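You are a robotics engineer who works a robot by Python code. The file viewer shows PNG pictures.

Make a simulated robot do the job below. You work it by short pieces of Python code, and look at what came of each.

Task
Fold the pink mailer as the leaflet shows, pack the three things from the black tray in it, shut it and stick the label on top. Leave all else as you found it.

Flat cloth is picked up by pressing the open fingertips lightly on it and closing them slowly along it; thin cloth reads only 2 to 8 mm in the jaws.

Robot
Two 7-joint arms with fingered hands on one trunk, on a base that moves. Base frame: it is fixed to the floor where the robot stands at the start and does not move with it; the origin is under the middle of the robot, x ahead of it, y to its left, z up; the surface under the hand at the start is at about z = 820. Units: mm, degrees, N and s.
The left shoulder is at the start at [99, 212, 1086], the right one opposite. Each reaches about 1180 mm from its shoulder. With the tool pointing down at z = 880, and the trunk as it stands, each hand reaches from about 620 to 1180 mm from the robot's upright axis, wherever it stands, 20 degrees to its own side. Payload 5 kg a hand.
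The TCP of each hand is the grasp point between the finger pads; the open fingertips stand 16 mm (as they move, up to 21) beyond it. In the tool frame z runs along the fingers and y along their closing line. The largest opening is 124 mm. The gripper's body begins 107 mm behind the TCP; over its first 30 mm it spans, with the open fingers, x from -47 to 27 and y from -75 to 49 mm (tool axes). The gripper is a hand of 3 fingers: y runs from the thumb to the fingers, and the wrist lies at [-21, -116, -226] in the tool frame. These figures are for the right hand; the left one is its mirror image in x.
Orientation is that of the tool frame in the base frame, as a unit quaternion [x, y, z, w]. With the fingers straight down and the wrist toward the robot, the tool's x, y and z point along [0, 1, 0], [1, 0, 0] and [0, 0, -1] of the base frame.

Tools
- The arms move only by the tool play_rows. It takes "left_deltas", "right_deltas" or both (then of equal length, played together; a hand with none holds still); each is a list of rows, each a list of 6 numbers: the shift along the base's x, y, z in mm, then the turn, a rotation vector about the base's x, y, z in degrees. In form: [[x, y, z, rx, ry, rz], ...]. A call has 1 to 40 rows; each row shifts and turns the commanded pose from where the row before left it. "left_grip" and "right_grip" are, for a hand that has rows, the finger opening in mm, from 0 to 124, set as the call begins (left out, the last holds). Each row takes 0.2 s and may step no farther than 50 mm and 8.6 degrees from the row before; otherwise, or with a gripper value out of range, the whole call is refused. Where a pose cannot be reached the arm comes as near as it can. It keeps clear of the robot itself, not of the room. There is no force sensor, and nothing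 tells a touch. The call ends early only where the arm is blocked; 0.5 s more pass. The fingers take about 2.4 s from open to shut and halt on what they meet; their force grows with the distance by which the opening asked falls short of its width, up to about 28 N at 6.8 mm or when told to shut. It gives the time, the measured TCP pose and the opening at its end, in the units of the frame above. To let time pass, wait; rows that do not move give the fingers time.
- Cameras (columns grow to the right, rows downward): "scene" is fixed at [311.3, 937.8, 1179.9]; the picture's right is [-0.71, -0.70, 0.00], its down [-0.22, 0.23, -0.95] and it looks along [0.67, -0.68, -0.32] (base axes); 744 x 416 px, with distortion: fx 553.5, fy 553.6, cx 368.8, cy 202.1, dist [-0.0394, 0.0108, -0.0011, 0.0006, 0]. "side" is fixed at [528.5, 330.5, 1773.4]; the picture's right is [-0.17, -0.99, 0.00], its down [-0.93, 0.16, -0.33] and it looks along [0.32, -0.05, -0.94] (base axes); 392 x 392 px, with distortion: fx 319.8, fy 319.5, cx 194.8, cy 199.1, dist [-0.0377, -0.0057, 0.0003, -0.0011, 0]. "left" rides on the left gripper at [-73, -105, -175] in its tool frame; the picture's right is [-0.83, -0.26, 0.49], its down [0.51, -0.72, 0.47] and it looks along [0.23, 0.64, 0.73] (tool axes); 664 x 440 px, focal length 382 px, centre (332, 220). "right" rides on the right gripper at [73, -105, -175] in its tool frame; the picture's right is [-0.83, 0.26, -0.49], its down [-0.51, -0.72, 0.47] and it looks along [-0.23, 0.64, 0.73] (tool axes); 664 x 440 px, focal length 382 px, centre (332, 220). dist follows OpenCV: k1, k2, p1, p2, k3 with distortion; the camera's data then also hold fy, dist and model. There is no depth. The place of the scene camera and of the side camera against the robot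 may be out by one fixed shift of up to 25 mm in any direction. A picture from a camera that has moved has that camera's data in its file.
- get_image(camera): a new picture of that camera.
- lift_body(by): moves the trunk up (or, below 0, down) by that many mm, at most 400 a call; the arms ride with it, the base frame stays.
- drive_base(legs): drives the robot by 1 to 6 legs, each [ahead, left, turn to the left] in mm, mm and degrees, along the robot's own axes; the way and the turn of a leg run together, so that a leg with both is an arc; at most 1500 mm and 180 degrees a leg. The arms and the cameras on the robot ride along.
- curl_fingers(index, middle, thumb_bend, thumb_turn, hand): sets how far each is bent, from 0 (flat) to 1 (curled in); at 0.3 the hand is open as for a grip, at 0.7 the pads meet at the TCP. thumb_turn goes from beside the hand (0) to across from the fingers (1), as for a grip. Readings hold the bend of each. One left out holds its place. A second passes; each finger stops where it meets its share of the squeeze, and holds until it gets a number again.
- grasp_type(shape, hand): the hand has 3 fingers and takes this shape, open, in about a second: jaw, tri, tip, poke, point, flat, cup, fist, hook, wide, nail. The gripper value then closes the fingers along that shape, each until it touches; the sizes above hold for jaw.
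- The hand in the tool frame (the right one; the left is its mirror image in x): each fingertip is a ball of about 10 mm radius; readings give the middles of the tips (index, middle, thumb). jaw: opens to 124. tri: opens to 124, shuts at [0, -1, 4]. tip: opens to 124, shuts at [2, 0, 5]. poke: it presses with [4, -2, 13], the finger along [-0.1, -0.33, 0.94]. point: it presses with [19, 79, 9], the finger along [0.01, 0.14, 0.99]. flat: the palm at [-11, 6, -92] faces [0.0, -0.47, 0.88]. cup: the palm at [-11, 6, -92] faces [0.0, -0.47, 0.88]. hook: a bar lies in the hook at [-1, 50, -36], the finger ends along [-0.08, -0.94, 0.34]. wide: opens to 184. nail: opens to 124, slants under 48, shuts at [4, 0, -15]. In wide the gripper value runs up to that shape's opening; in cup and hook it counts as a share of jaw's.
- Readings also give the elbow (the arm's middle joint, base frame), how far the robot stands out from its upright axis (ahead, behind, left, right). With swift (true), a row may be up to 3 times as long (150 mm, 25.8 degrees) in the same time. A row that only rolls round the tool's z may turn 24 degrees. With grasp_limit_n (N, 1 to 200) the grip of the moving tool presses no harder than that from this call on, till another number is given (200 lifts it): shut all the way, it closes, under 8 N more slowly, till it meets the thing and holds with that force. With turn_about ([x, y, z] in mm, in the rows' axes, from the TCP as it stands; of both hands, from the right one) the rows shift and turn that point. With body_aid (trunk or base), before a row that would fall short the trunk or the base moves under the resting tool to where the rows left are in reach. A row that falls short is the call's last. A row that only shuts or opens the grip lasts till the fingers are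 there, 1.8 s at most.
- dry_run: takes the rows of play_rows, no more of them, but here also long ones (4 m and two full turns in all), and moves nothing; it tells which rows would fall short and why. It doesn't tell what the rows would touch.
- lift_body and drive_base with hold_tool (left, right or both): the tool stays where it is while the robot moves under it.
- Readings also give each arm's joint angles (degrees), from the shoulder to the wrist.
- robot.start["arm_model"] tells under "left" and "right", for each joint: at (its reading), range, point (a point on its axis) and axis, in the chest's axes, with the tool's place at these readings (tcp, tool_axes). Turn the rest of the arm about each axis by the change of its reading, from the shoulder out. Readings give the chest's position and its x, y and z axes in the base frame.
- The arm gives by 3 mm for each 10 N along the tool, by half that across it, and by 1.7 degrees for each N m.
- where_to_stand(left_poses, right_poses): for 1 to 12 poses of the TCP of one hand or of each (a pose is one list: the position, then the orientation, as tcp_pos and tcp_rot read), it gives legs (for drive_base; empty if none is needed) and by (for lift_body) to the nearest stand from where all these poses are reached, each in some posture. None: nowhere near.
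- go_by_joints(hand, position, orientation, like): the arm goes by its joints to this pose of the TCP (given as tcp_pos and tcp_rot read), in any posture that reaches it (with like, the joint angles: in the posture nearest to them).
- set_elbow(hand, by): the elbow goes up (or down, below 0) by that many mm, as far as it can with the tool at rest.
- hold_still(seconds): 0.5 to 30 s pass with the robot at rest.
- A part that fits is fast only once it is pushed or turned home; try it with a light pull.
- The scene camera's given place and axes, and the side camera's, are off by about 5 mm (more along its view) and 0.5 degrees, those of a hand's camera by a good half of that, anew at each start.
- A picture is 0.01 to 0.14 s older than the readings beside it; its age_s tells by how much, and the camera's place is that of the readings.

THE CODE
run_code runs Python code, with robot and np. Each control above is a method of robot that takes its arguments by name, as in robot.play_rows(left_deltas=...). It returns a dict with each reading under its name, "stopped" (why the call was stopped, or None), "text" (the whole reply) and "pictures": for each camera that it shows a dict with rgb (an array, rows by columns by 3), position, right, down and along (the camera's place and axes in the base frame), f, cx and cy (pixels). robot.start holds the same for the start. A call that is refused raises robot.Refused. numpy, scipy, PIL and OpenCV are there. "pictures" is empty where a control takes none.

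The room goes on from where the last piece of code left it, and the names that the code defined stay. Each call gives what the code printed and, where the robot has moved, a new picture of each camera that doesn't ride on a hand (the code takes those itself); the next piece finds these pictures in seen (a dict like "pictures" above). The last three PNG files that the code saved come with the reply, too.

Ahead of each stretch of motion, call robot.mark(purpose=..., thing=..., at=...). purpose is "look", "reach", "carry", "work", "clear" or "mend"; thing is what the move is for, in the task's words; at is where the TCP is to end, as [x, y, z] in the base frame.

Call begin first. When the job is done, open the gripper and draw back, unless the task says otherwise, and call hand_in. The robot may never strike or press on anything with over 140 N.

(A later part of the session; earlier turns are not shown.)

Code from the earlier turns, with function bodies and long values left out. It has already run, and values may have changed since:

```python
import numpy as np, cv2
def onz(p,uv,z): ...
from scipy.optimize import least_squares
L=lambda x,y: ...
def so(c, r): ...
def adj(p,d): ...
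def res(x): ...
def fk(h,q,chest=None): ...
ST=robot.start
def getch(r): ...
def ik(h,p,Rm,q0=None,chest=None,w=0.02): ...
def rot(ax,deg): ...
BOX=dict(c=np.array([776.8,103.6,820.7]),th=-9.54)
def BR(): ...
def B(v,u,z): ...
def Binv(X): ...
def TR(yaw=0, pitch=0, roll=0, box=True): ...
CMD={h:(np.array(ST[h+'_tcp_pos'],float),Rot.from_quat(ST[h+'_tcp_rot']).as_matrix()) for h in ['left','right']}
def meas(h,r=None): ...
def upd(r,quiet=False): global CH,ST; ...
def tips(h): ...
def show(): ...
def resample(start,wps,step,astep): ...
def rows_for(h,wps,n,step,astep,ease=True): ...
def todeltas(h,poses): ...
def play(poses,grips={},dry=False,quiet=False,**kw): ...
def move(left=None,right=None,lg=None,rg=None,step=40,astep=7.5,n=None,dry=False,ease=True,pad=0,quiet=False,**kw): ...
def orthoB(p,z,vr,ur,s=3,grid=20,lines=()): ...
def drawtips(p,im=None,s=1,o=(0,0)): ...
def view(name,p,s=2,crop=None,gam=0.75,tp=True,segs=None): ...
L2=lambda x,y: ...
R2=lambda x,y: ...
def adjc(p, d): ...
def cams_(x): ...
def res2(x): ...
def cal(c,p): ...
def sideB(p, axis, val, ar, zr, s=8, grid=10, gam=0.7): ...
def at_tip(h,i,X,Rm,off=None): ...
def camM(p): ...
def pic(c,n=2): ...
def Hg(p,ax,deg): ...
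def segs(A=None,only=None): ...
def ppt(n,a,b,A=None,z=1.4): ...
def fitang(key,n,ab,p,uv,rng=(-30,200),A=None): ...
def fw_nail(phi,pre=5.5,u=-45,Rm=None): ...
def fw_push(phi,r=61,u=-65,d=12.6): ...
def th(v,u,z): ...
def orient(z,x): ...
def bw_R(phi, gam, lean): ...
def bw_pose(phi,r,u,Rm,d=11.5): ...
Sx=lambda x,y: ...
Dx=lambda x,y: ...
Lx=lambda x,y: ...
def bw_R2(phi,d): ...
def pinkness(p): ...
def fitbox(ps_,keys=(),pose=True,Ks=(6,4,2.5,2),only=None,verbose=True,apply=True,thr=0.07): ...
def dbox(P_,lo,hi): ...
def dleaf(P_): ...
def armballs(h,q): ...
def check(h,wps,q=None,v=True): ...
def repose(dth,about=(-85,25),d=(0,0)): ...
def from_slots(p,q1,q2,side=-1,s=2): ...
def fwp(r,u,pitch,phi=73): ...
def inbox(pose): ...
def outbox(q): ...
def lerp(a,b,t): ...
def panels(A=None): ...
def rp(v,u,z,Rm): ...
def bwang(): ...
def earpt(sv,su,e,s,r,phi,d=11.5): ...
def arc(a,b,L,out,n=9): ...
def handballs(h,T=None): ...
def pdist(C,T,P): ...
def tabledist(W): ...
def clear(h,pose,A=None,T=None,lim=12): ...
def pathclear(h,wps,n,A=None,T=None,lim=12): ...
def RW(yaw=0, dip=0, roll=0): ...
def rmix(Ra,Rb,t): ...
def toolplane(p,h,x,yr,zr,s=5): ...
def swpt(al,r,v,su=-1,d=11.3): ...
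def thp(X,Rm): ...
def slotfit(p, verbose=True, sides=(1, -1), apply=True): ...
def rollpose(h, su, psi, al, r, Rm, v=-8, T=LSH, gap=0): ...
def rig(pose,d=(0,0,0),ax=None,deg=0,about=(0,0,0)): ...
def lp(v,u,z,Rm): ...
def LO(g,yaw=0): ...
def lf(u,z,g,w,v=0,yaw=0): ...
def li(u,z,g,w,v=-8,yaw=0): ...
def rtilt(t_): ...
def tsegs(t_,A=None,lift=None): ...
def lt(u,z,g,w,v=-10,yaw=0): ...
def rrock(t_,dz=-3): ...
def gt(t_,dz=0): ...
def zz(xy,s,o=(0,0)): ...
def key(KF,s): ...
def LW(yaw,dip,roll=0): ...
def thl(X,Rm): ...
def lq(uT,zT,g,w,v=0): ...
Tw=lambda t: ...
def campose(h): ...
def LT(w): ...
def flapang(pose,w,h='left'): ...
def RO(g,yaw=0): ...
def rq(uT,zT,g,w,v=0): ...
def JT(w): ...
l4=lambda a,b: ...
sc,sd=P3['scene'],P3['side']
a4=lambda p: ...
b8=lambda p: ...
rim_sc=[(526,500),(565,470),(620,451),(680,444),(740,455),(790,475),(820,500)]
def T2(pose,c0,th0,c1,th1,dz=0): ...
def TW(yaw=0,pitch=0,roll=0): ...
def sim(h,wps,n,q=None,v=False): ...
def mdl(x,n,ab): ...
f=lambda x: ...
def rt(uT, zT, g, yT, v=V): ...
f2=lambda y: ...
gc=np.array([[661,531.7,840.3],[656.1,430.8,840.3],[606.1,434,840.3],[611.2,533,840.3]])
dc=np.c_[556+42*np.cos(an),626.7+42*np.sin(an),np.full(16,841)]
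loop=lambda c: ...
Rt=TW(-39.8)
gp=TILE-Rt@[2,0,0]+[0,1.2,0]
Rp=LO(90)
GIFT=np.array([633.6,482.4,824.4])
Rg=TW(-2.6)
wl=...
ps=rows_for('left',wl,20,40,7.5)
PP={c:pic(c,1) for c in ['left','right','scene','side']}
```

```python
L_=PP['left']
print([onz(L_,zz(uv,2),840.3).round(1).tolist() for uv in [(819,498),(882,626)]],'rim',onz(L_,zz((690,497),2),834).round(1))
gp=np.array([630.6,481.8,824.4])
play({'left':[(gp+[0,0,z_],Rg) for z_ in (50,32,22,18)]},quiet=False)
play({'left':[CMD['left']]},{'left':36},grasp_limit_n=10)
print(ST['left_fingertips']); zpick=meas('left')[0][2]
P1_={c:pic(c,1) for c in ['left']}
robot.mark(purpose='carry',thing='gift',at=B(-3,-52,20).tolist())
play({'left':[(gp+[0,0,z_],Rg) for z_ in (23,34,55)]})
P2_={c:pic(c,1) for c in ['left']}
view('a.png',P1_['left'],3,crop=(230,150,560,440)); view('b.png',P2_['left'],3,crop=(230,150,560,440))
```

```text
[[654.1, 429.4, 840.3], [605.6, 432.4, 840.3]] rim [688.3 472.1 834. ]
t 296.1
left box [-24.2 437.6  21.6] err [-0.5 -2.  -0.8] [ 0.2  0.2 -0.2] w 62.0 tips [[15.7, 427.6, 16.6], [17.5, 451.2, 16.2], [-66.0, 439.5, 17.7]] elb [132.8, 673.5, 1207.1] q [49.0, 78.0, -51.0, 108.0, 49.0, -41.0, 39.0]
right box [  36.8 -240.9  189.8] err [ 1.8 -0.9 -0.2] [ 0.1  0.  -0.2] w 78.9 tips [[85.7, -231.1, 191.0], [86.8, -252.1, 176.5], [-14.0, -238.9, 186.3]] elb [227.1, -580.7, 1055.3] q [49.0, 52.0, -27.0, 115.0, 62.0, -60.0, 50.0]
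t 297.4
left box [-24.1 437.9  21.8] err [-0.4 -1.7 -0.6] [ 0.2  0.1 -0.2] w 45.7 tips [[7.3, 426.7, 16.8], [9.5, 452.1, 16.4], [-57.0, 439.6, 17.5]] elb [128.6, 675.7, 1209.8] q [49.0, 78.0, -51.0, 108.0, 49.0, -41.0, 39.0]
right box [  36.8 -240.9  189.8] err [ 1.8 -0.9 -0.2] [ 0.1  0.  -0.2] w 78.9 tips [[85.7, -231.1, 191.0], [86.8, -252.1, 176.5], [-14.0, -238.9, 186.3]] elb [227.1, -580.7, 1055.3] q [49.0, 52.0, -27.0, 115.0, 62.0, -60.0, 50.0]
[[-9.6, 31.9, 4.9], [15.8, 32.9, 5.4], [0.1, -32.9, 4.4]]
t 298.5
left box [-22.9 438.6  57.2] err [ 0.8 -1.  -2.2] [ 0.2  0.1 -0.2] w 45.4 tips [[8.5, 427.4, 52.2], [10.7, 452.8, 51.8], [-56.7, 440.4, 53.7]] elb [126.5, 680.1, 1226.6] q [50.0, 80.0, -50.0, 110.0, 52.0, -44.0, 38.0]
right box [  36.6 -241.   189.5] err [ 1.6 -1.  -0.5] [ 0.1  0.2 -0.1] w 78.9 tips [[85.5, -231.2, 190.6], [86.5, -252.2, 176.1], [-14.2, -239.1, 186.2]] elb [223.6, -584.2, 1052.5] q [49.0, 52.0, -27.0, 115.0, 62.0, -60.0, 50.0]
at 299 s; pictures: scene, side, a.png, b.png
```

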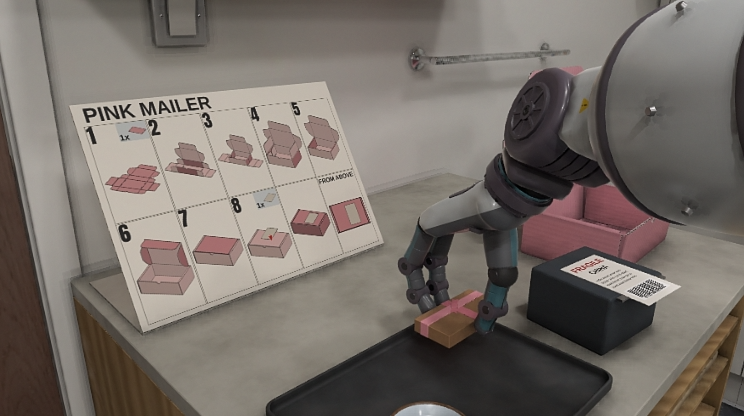

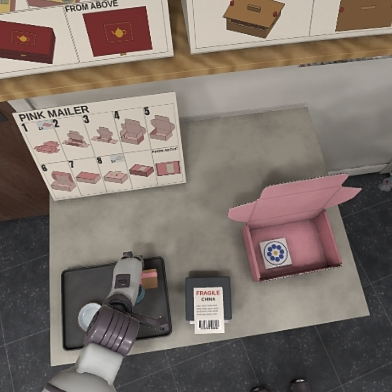

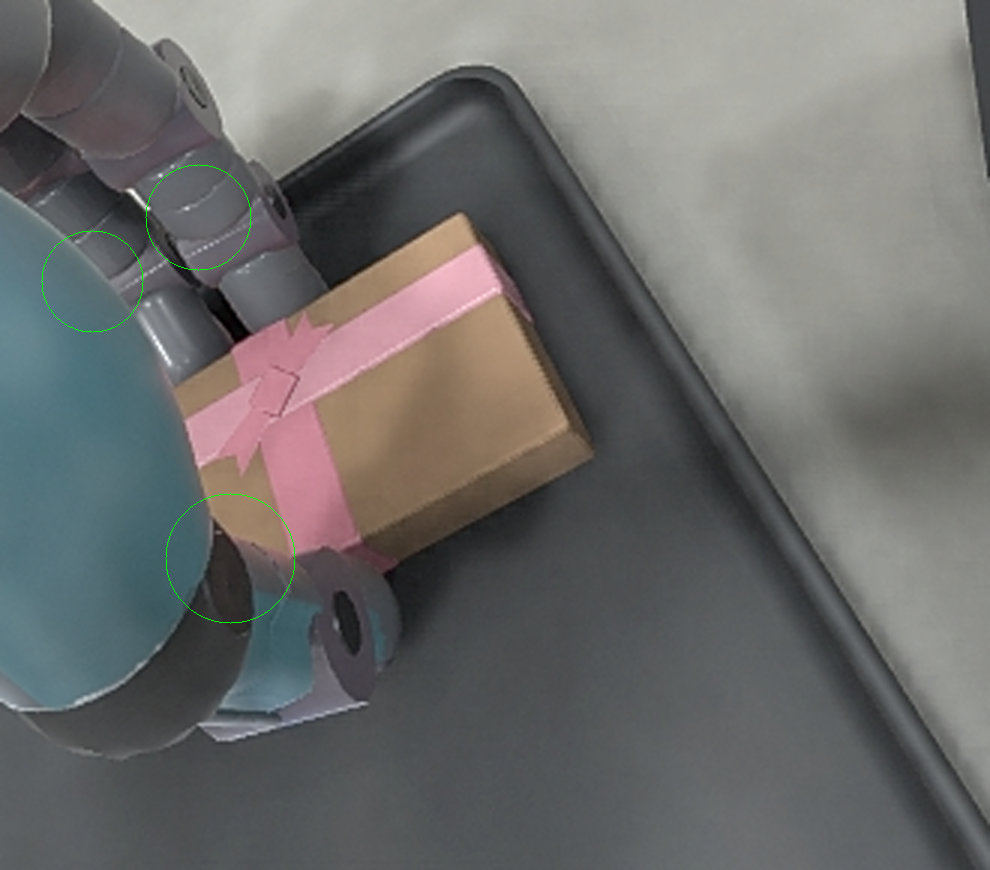

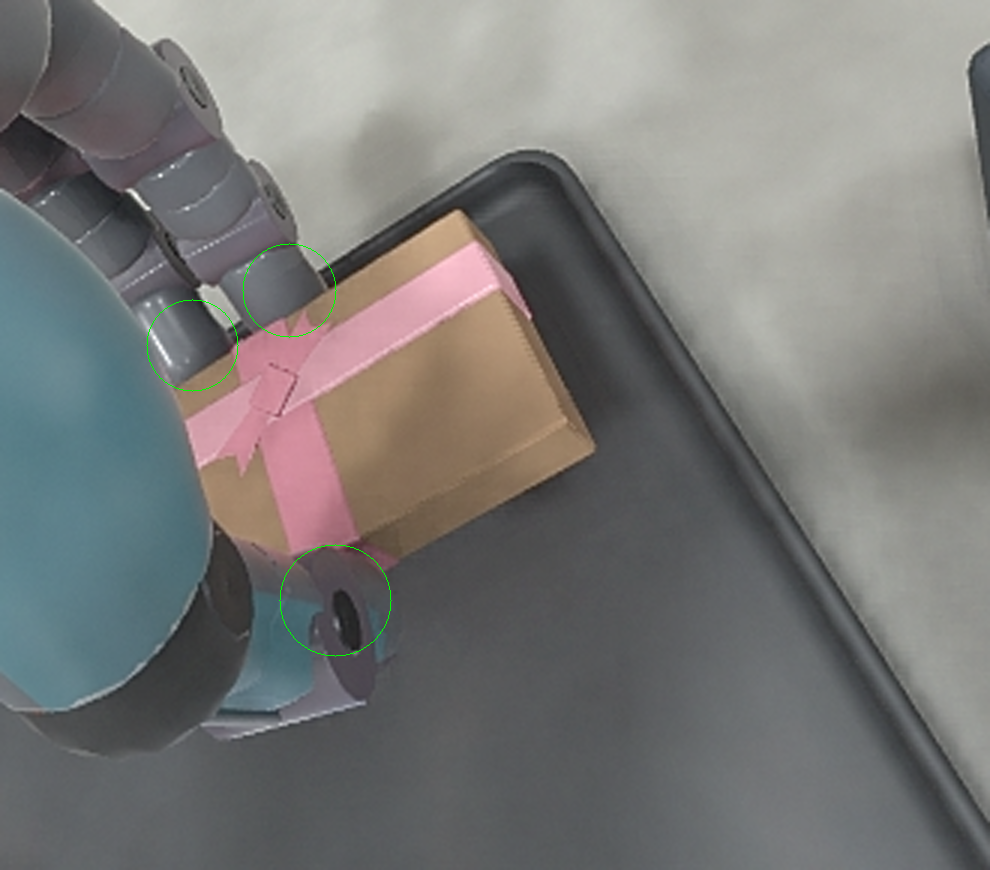

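```python
pc,Rc_=campose('left') if False else (None,None)
pk=np.array([BOX['c'][0]-24.1,BOX['c'][1]+437.9,841.8]); pk=B(-24.1,437.9,21.8)
ge=[(onz(P1_['left'],zz(uv,3,(230,150)),840.3)-pk)@Rg for uv in [(461,212),(568,425)]]; print('gift right end in tool',np.round(ge,1))
R0_=TR(0)
wl=[(np.array([625,440,935.]),Rg),(np.array([622,330,958.]),Rg),(B(-22,90,135),R0_),(B(-10,-35,118),R0_),(B(-4,-53,75),R0_)]
check('left',wl)
for k,p_ in enumerate(rows_for('left',wl,17,40,7.5)):
    c=clear('left',p_,None,JT(48),lim=10)
    if c: print(k,Binv(p_[0]).round(),c)
move(left=wl,n=17)
PP={c:pic(c,1) for c in ['left','right']}
view('a.png',PP['left'],2,segs=segs(only=['base','ol','or','f','ir'])); view('c.png',PP['right'],4,crop=(0,200,260,440))
```

```text
gift right end in tool [[-49.   26.4   1.5]
 [-49.3 -23.6   1.5]]
[-29. 398. 115.] [ 54.  81. -47. 117.  53. -51.  41.] err 0.0 elb [ 128.  679. 1233.] {}
[-32. 288. 138.] [ 59.  71. -48. 124.  46. -66.  50.] err 0.0 elb [ 180.  656. 1181.] {}
[-22.  90. 135.] [ 67.  46. -56. 125.  32. -89.  63.] err 0.0 elb [ 319.  536. 1077.] {}
[-10. -35. 118.] [ 70.  31. -62. 119.  25. -96.  67.] err 0.0 elb [ 385.  429. 1040.] {}
[ -4. -53.  75.] [ 68.  29. -65. 115.  21. -92.  67.] err 0.0 elb [ 380.  414. 1023.] {}
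t 302.4
left box [ -4.8 -53.2  73.8] err [-0.8 -0.2 -1.2] [-0.1  0.1 -0.2] w 45.4 tips [[27.1, -62.9, 68.9], [28.2, -37.5, 68.3], [-38.6, -52.9, 70.2]] elb [377.5, 413.0, 1021.5] q [67.0, 29.0, -64.0, 115.0, 21.0, -93.0, 67.0]
right box [  36.8 -241.1  189.9] err [ 1.8 -1.1 -0.1] [ 0.1  0.  -0.2] w 78.9 tips [[85.7, -231.3, 191.1], [86.8, -252.3, 176.6], [-14.0, -239.1, 186.4]] elb [220.7, -581.1, 1055.2] q [49.0, 52.0, -27.0, 115.0, 62.0, -60.0, 50.0]
at 302 s; pictures: scene, side, a.png, c.png
```

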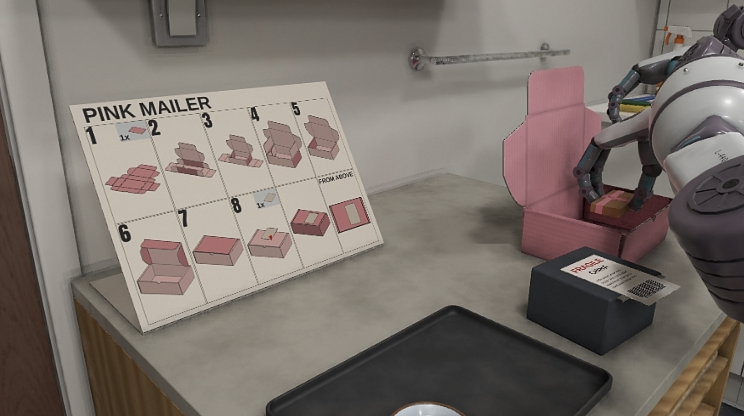

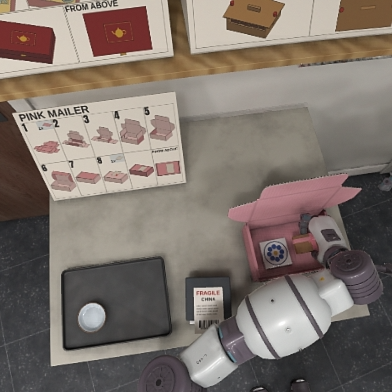

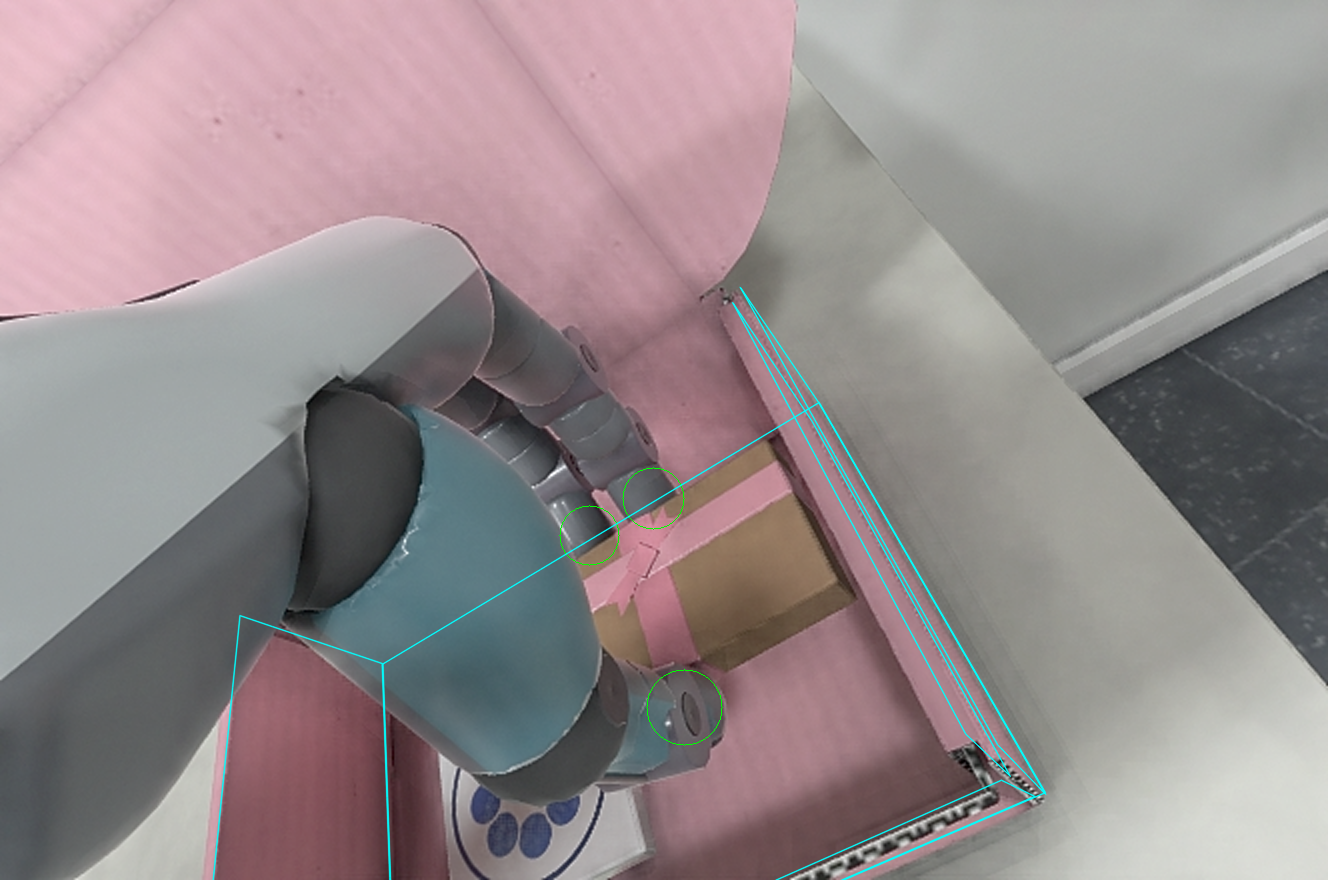

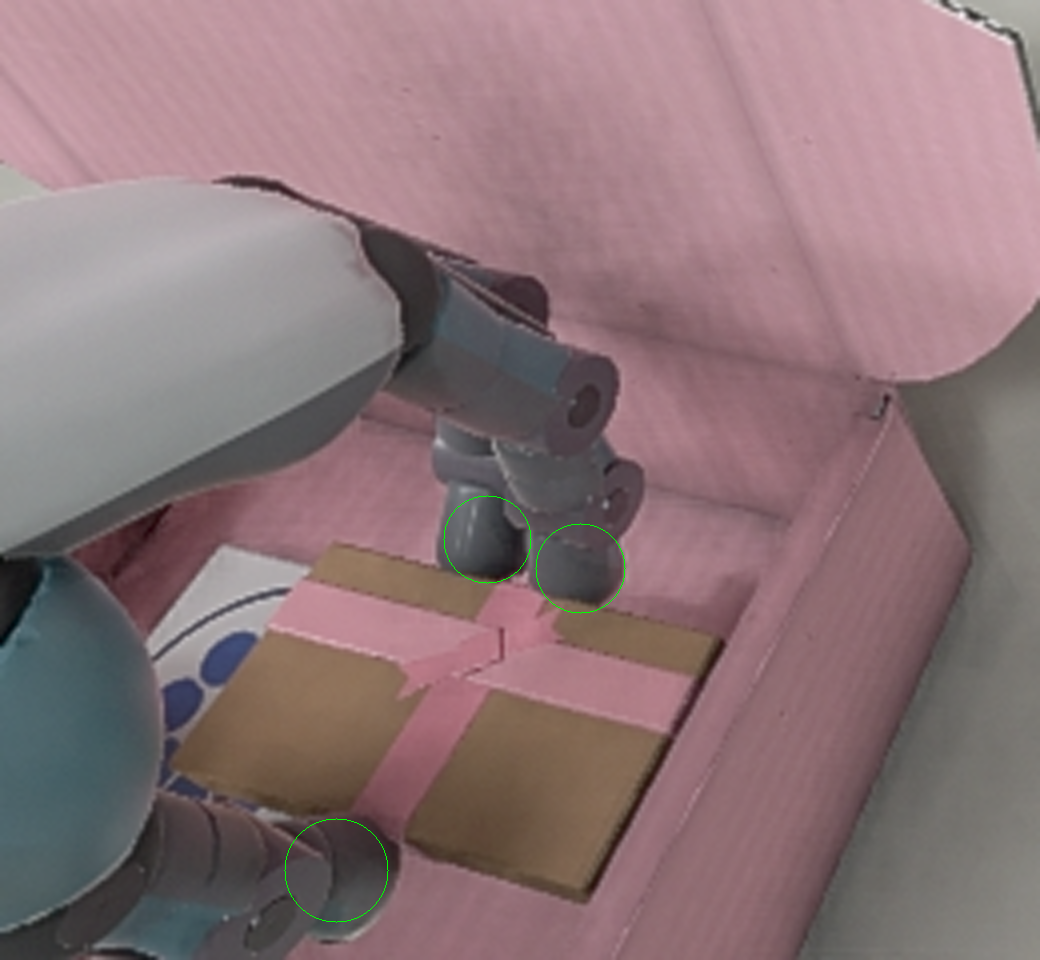

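```python
L_=PP['left']
print('tile corner',Binv(onz(L_,zz((644,849),2),831)).round(1),Binv(onz(L_,zz((628,790),2),831)).round(1))
print('strip inner',Binv(onz(L_,zz((950,752),2),899)).round(1),Binv(onz(L_,zz((720,312),2),899)).round(1),'outer',Binv(onz(L_,zz((977,742),2),898)).round(1))
print('gift end',[Binv(onz(L_,zz(uv,2),820+72.3)).round(1).tolist() for uv in [(768,437),(838,578)]])
Rr=PP['right']; print('gift (right cam)',[Binv(onz(Rr,zz(uv,4,(0,200)),820+72.3)).round(1).tolist() for uv in [(333,545),(172,765),(722,640),(585,885)]])
print('tile (right cam)',Binv(onz(Rr,zz((222,547),4,(0,200)),831)).round(1))
view('a.png',L_,5,crop=(270,320,540,440),tp=False)
```

```text
tile corner [-49.5   0.2  11. ] [-30.3   1.   11. ]
strip inner [ -76.4 -109.9   79. ] [  71.1 -109.4   79. ] outer [ -76.6 -115.6   78. ]
gift end [[21.9, -104.3, 72.3], [-27.9, -104.3, 72.3]]
gift (right cam) [[17.7, -6.9, 72.3], [-30.5, -7.3, 72.3], [18.9, -104.6, 72.3], [-29.3, -103.6, 72.3]]
tile (right cam) [27.6 78.6 11. ]
at 302 s; pictures: a.png
```

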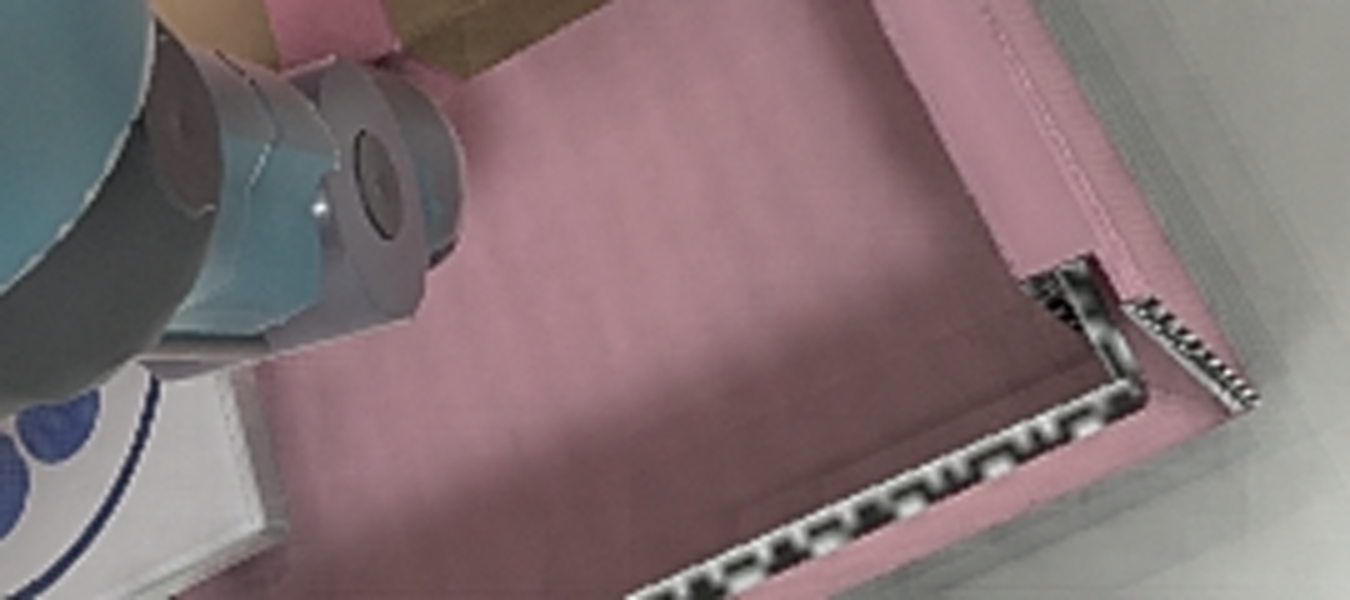

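```python
play({'left':[(B(-4,u_,z_),R0_) for u_,z_ in [(-52.5,55),(-52.5,36),(-52,26),(-50.5,20.6)]]})
robot.mark(purpose='clear',thing='gift',at=B(-4,-45,110).tolist())
play({'left':[CMD['left']]},{'left':57})
PP={c:pic(c,1) for c in ['left','right']}
view('a.png',PP['left'],2); view('c.png',PP['right'],4,crop=(0,200,260,440))
```

```text
t 303.6
left box [ -2.4 -52.7  19.2] err [ 1.6 -2.2 -1.4] [-0.1  0.1 -0.2] w 45.4 tips [[29.4, -62.4, 14.3], [30.5, -37.0, 13.7], [-36.3, -52.4, 15.6]] elb [361.9, 415.4, 996.6] q [64.0, 29.0, -66.0, 112.0, 17.0, -87.0, 68.0]
right box [  36.8 -241.2  189.9] err [ 1.8 -1.2 -0.1] [ 0.1  0.  -0.2] w 78.9 tips [[85.7, -231.4, 191.1], [86.8, -252.4, 176.6], [-14.0, -239.2, 186.4]] elb [220.7, -581.1, 1055.2] q [49.0, 52.0, -27.0, 115.0, 62.0, -60.0, 50.0]
t 304.8
left box [ -2.5 -52.8  19.1] err [ 1.5 -2.3 -1.5] [-0.1  0.1 -0.2] w 55.9 tips [[35.8, -61.2, 14.5], [34.9, -37.1, 13.8], [-42.3, -51.8, 15.2]] elb [361.9, 415.4, 996.6] q [64.0, 29.0, -66.0, 112.0, 17.0, -87.0, 68.0]
right box [  36.8 -241.1  189.8] err [ 1.8 -1.1 -0.2] [ 0.1  0.  -0.2] w 78.9 tips [[85.7, -231.3, 191.0], [86.8, -252.3, 176.5], [-14.0, -239.1, 186.3]] elb [220.7, -581.1, 1055.2] q [49.0, 52.0, -27.0, 115.0, 62.0, -60.0, 50.0]
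at 305 s; pictures: scene, side, a.png, c.png
```

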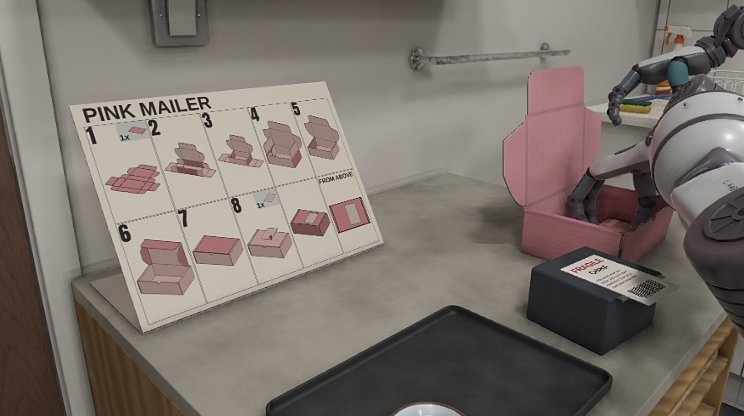

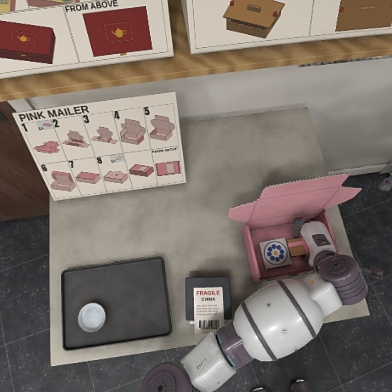

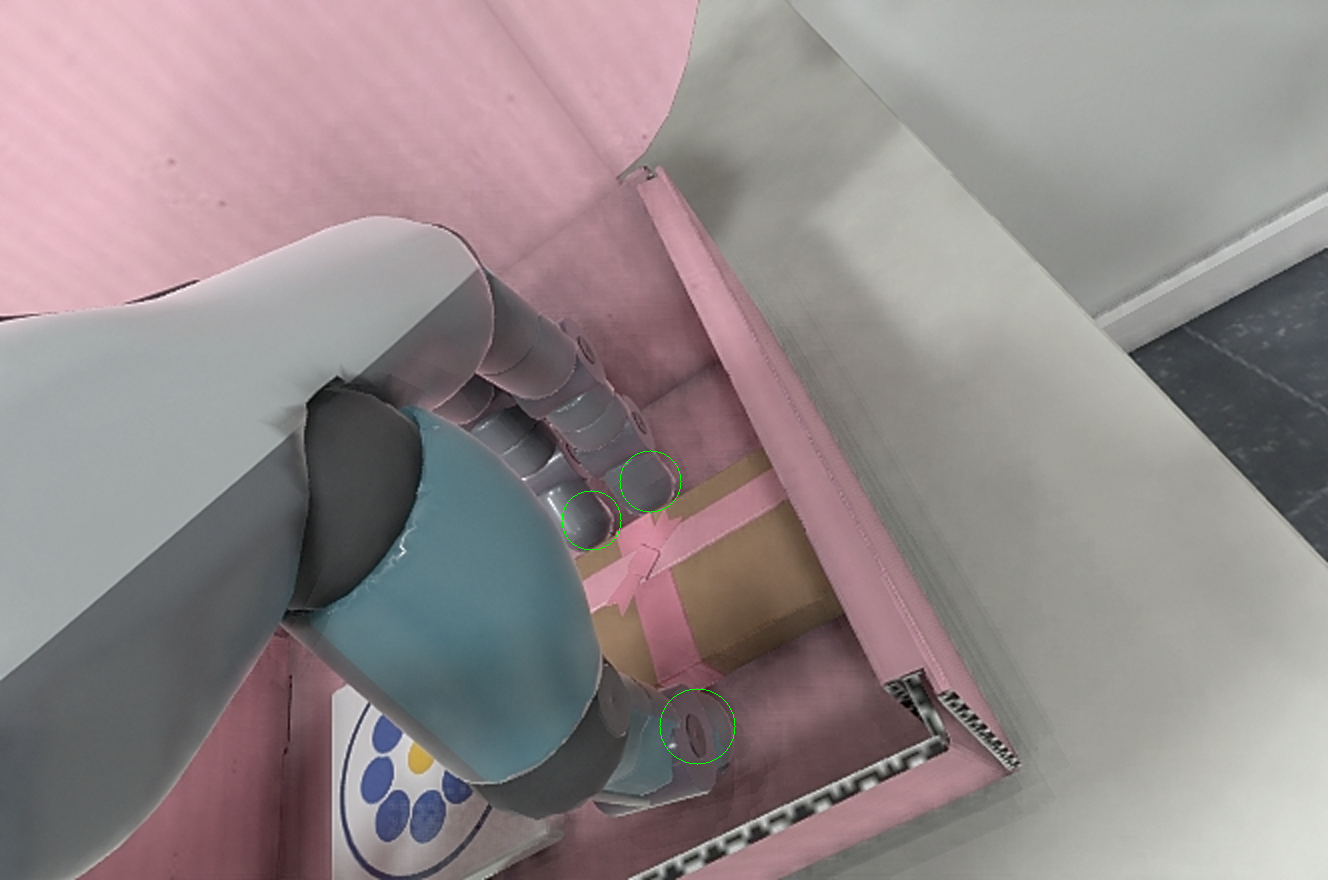

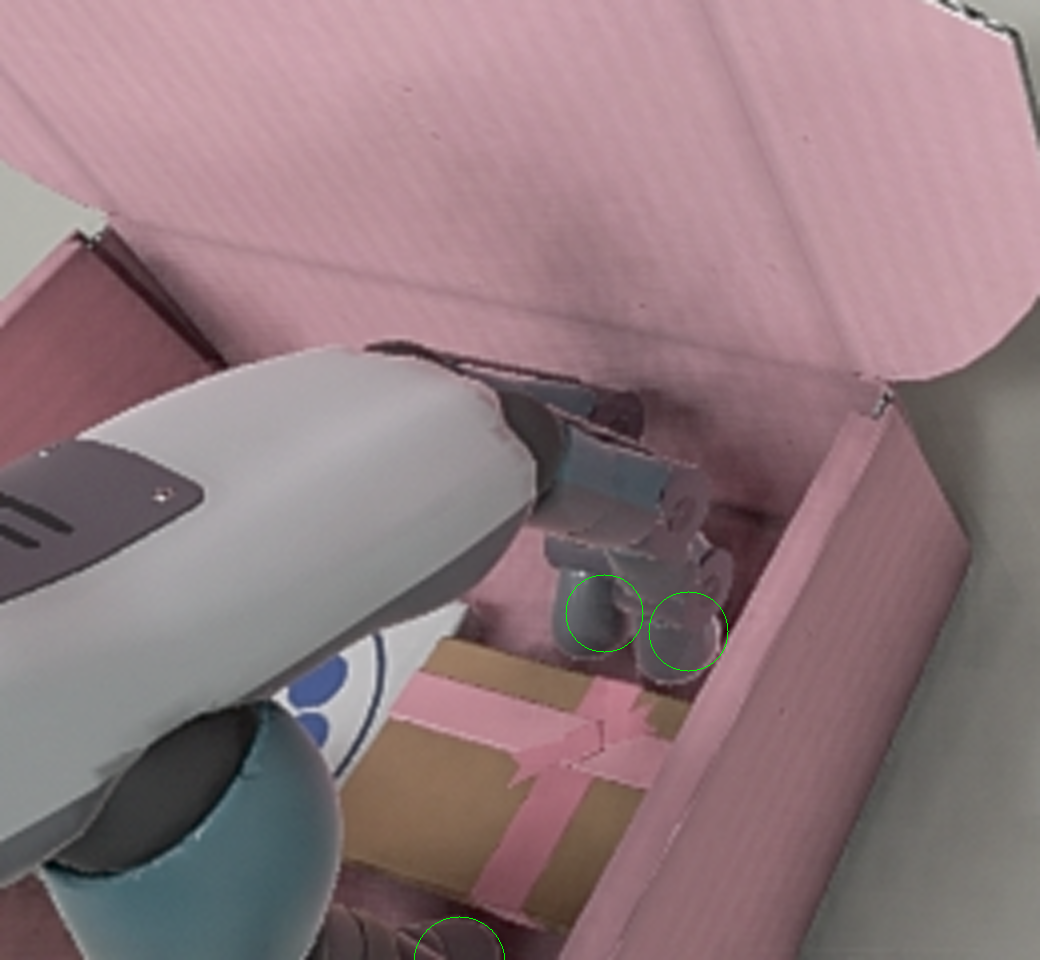

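```python
DISH=np.array([556,626.7,824.4]); Rd=TW(-40)
wl=[(B(-4,-50,55),R0_),(B(-8,-38,112),R0_),(B(-25,110,138),rmix(R0_,Rd,.25)),(np.array([590,420,958.]),rmix(R0_,Rd,.75)),(DISH+[0,0,78],Rd)]
ps=rows_for('left',wl,22,40,7.5)
for k,p_ in enumerate(ps):
    c=clear('left',p_,None,JT(57 if k<3 else min(100,57+10*(k-2))),lim=8)
    if c: print(k,Binv(p_[0]).round(),c)
check('left',wl+[(DISH+[0,0,16],Rd)]); print(sim('left',wl,22))
r=play({'left':ps},dry=True)
```

```text
[ -4. -50.  55.] [ 66.  29. -65. 114.  20. -91.  67.] err 0.0 elb [ 370.  415. 1013.] {}
[ -8. -38. 112.] [ 69.  30. -62. 118.  24. -96.  66.] err 0.0 elb [ 383.  424. 1033.] {}
[-25. 110. 138.] [ 66.  51. -55. 126.  38. -80.  52.] err 0.0 elb [ 296.  566. 1096.] {}
[-64. 378. 138.] [ 61.  86. -54. 116.  80. -42.   1.] err 0.0 elb [ 110.  686. 1270.] {}
[-98. 585.  82.] [ 58.  92. -61.  93. 125. -42. -60.] err 0.0 elb [  75.  690. 1304.] {}
[-98. 585.  20.] [ 55.  88. -63.  89. 127. -38. -65.] err 0.0 elb [  92.  688. 1276.] {}
(array([ 54.,  92., -57.,  93., 125., -41., -60.]), array([  76.,  690., 1305.]), 11)
every row is in reach
left fingertips at the last pose, as now bent (base frame): [[579.0, 594.0, 896.0], [596.0, 614.0, 896.0], [525.0, 651.0, 897.0]]
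at 305 s; pictures: scene, side
```

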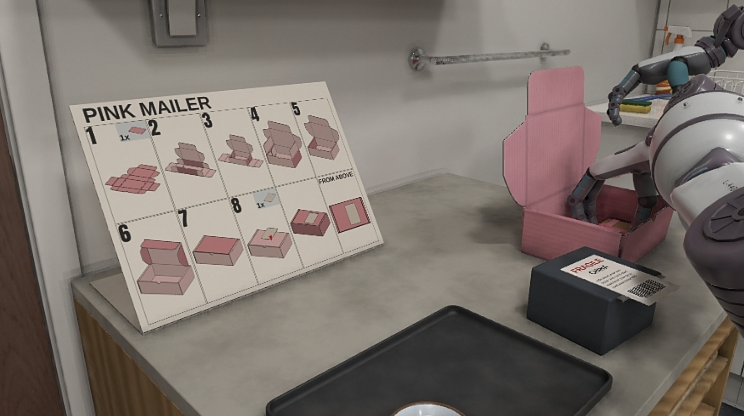

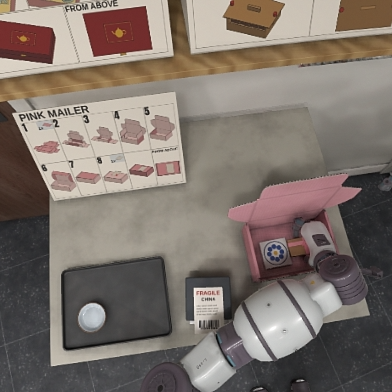

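```python
Rd=TW(-20)
wl=[(B(-4,-50,55),R0_),(B(-8,-38,112),R0_),(B(-25,110,138),rmix(R0_,Rd,.25)),(np.array([590,420,958.]),rmix(R0_,Rd,.75)),(DISH+[0,0,72],Rd)]
ps=rows_for('left',wl,21,40,7.5); print([Binv(p[0]).round().tolist() for p in ps[:4]])
play({'left':ps[:3]},quiet=True)
robot.mark(purpose='reach',thing='dish',at=(DISH+[0,0,17]).tolist())
play({'left':ps[3:]},{'left':100})
PP={c:pic(c,2) for c in ['left','right','scene','side']}
view('a.png',PP['left'],3,crop=(230,150,560,440),segs=loop(dc)); view('c.png',PP['right'],4,crop=(0,200,260,440)); view('b.png',PP['side'],8,crop=(225,190,350,290),tp=False)
```

```text
[[-4.0, -50.0, 43.0], [-6.0, -45.0, 79.0], [-8.0, -35.0, 113.0], [-12.0, 1.0, 119.0]]
t 309.9
left box [-99.1 584.2  75.5] err [-1.  -0.4 -0.9] [-0.1 -0.3  0.5] w 100.1 tips [[-47.1, 555.9, 70.1], [-37.0, 578.8, 71.3], [-156.2, 604.5, 71.3]] elb [62.7, 690.4, 1331.6] q [47.0, 95.0, -55.0, 100.0, 109.0, -26.0, -28.0]
right box [  36.7 -241.1  189.9] err [ 1.7 -1.1 -0.1] [ 0.1  0.  -0.2] w 78.9 tips [[85.6, -231.3, 191.1], [86.7, -252.3, 176.6], [-14.1, -239.1, 186.4]] elb [220.7, -581.1, 1055.2] q [49.0, 52.0, -27.0, 115.0, 62.0, -60.0, 50.0]
at 310 s; pictures: scene, side, a.png, c.png, b.png
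```

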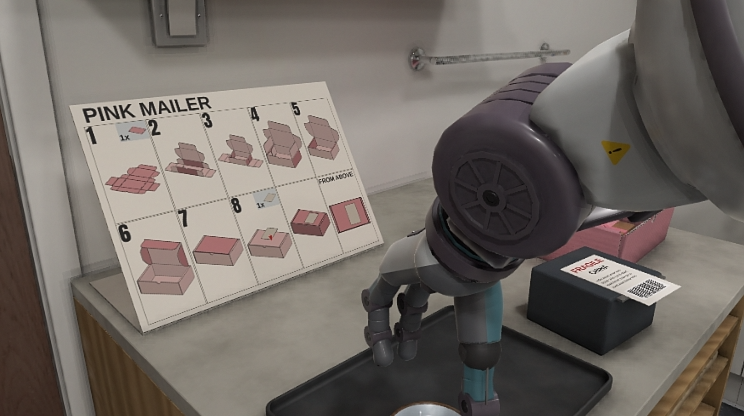

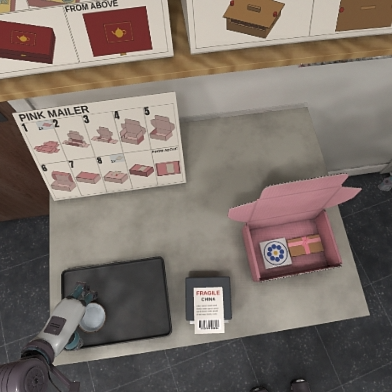

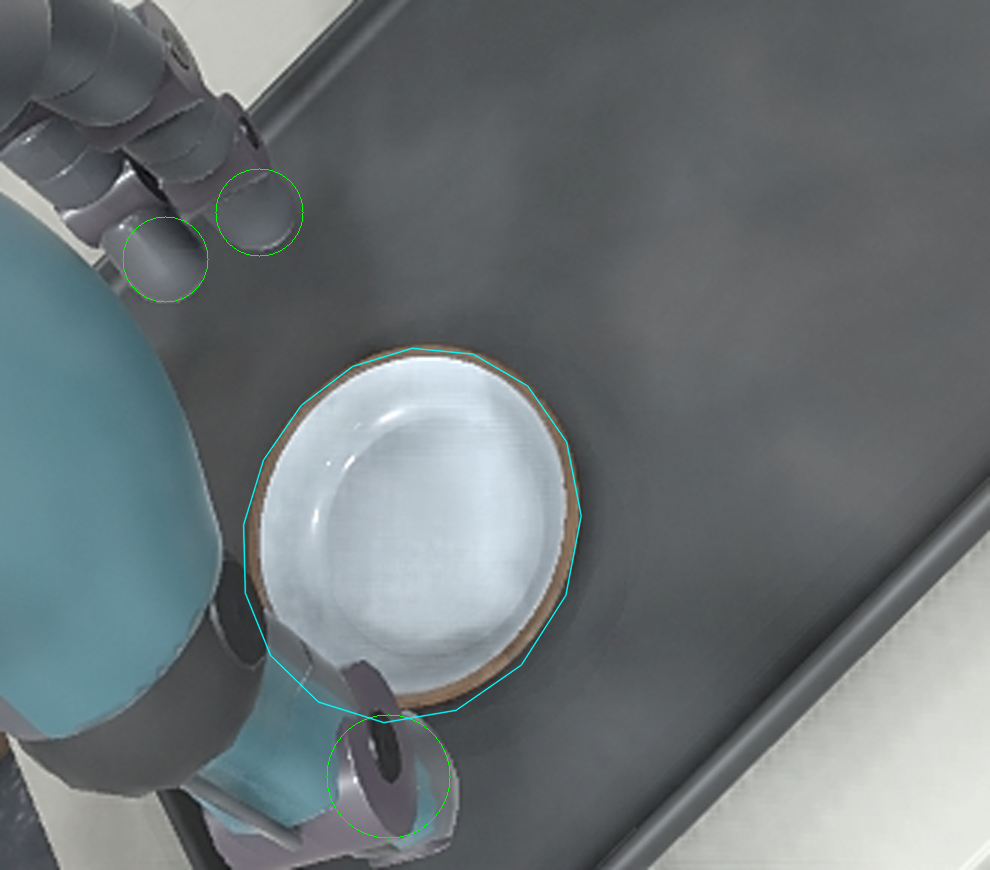

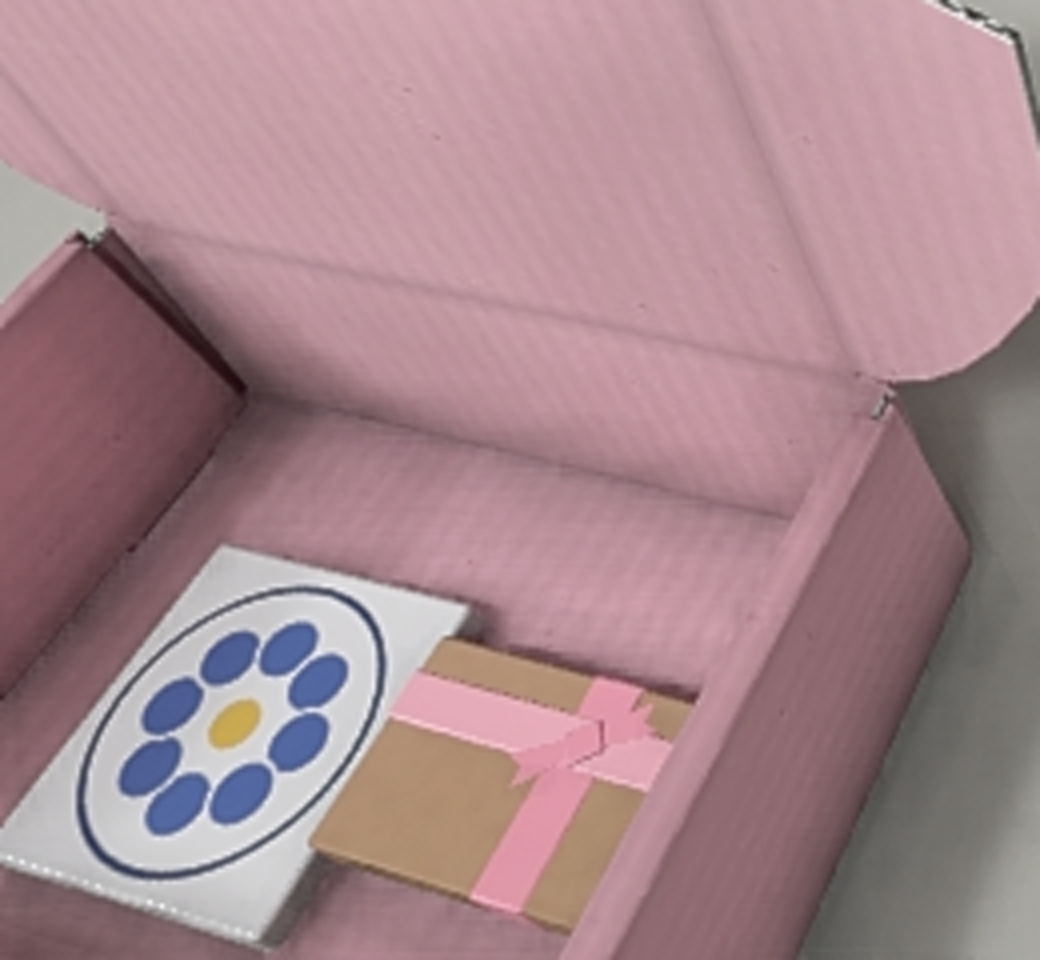

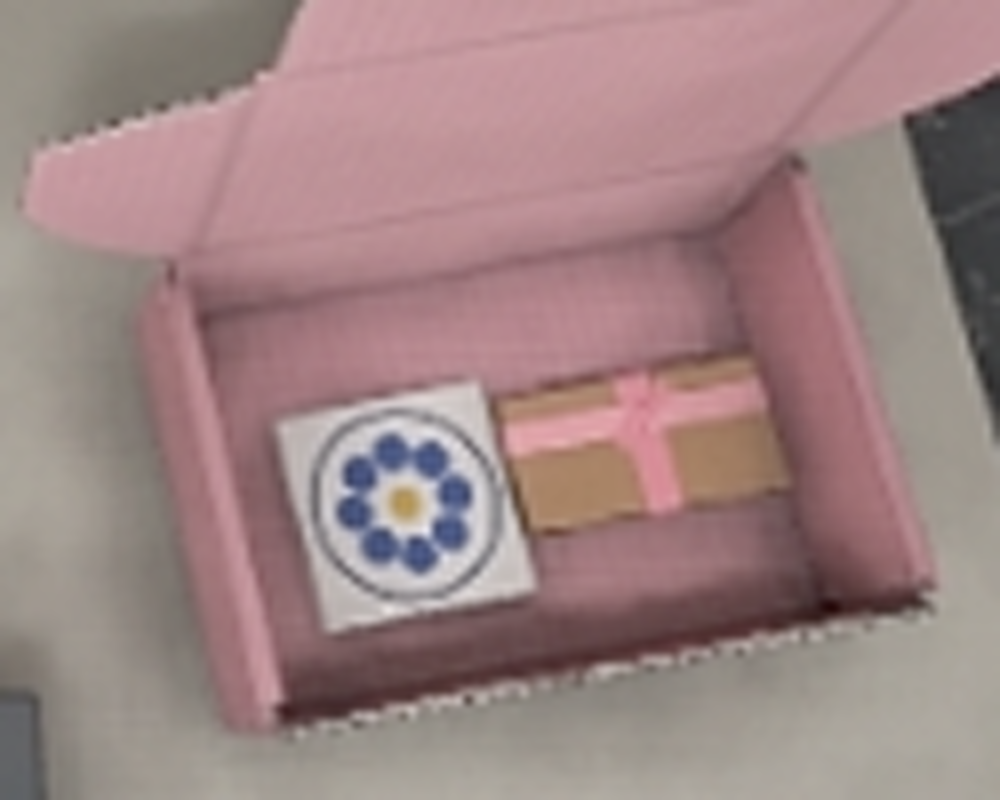

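```python
L_=PP['left']
rl=[(425,344),(500,361),(558,425),(580,510),(562,593),(510,660),(440,705),(249,555),(262,472),(305,402),(360,360)]
rim_sd=[(175,505),(297,372),(414,488),(290,627),(385,405),(380,582),(205,592)]
def f(x):
    r=[np.linalg.norm(onz(L_,zz(p,3,(230,150)),x[2])[:2]-x[:2])-x[3] for p in rl]+[.4*(np.linalg.norm(onz(sd,b8(p),x[2])[:2]-x[:2])-x[3]) for p in rim_sd]+[.6*(np.linalg.norm(onz(sc,a4(p),x[2])[:2]-x[:2])-x[3]) for p in rim_sc]; return np.array(r)
s=least_squares(f,[557,626,842,41]); print('dish',s.x.round(1),s.fun.round(1))
```

```text
dish [556.3 625.2 841.1  41. ] [ 0.3  0.4 -0.3  0.1  0.1 -0.7  0.1 -0.3 -0.   0.2  0.5  0.8  0.2 -0.5  0.5 -0.1  0.   0.8 -0.7 -0.7 -0.7  0.1  0.1  0.3 -0.3]
at 310 s; pictures: none, as the robot has not moved
```

```python
DISH=np.array([556.3,625.2,824.4]); gp=DISH-Rd@[2,0,0]+[0.3,1.0,0]
play({'left':[(gp+[0,0,z_],Rd) for z_ in (56,36,24,19.5)]},quiet=False)
play({'left':[CMD['left']]},{'left':66},grasp_limit_n=11)
print(ST['left_fingertips']); pk=meas('left')[0]
P1_={c:pic(c,1) for c in ['left']}
robot.mark(purpose='carry',thing='dish',at=B(-4,44,29).tolist())
play({'left':[(gp+[0,0,z_],Rd) for z_ in (24,33,50)]})
P2_={c:pic(c,1) for c in ['left']}
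view('a.png',P1_['left'],3,crop=(230,150,560,440),tp=False); view('b.png',P2_['left'],3,crop=(230,150,560,440))
```

```text
t 311.1
left box [-98.1 580.2  23.5] err [ 0.1 -2.  -0.4] [-0.1 -0.2 -0.1] w 100.1 tips [[-46.4, 551.4, 18.1], [-36.0, 574.2, 19.2], [-155.0, 601.1, 19.3]] elb [79.2, 694.0, 1303.2] q [45.0, 92.0, -57.0, 97.0, 108.0, -23.0, -30.0]
right box [  36.9 -241.1  189.8] err [ 1.9 -1.1 -0.2] [ 0.1  0.  -0.2] w 78.9 tips [[85.8, -231.3, 191.0], [86.9, -252.3, 176.5], [-13.9, -239.1, 186.3]] elb [220.7, -581.1, 1055.2] q [49.0, 52.0, -27.0, 115.0, 62.0, -60.0, 50.0]
t 312.4
left box [-98.1 580.4  23.5] err [ 0.1 -1.8 -0.4] [ 0.  -0.3 -0.1] w 68.0 tips [[-58.5, 557.3, 18.3], [-51.8, 579.7, 19.4], [-140.0, 595.4, 20.8]] elb [79.2, 694.0, 1303.2] q [45.0, 92.0, -57.0, 97.0, 108.0, -23.0, -30.0]
right box [  36.8 -241.1  189.8] err [ 1.8 -1.1 -0.2] [ 0.1  0.  -0.2] w 78.9 tips [[85.7, -231.3, 191.0], [86.8, -252.3, 176.5], [-14.0, -239.1, 186.3]] elb [220.7, -581.1, 1055.2] q [49.0, 52.0, -27.0, 115.0, 62.0, -60.0, 50.0]
[[-8.0, 45.1, 5.4], [15.4, 43.7, 4.3], [-0.3, -44.5, 2.5]]
t 313.5
left box [-98.3 579.7  53.6] err [-0.1 -2.5 -0.8] [ 0.  -0.3 -0.1] w 67.7 tips [[-60.4, 556.1, 49.1], [-52.2, 580.1, 49.3], [-140.4, 595.2, 49.2]] elb [69.0, 690.7, 1318.9] q [46.0, 94.0, -55.0, 99.0, 108.0, -25.0, -28.0]
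right box [  36.5 -241.4  189.6] err [ 1.5 -1.4 -0.4] [ 0.1  0.  -0.2] w 78.9 tips [[85.4, -231.6, 190.8], [86.5, -252.6, 176.3], [-14.3, -239.4, 186.1]] elb [220.7, -581.1, 1055.2] q [49.0, 52.0, -27.0, 115.0, 62.0, -60.0, 50.0]
at 314 s; pictures: scene, side, a.png, b.png
```

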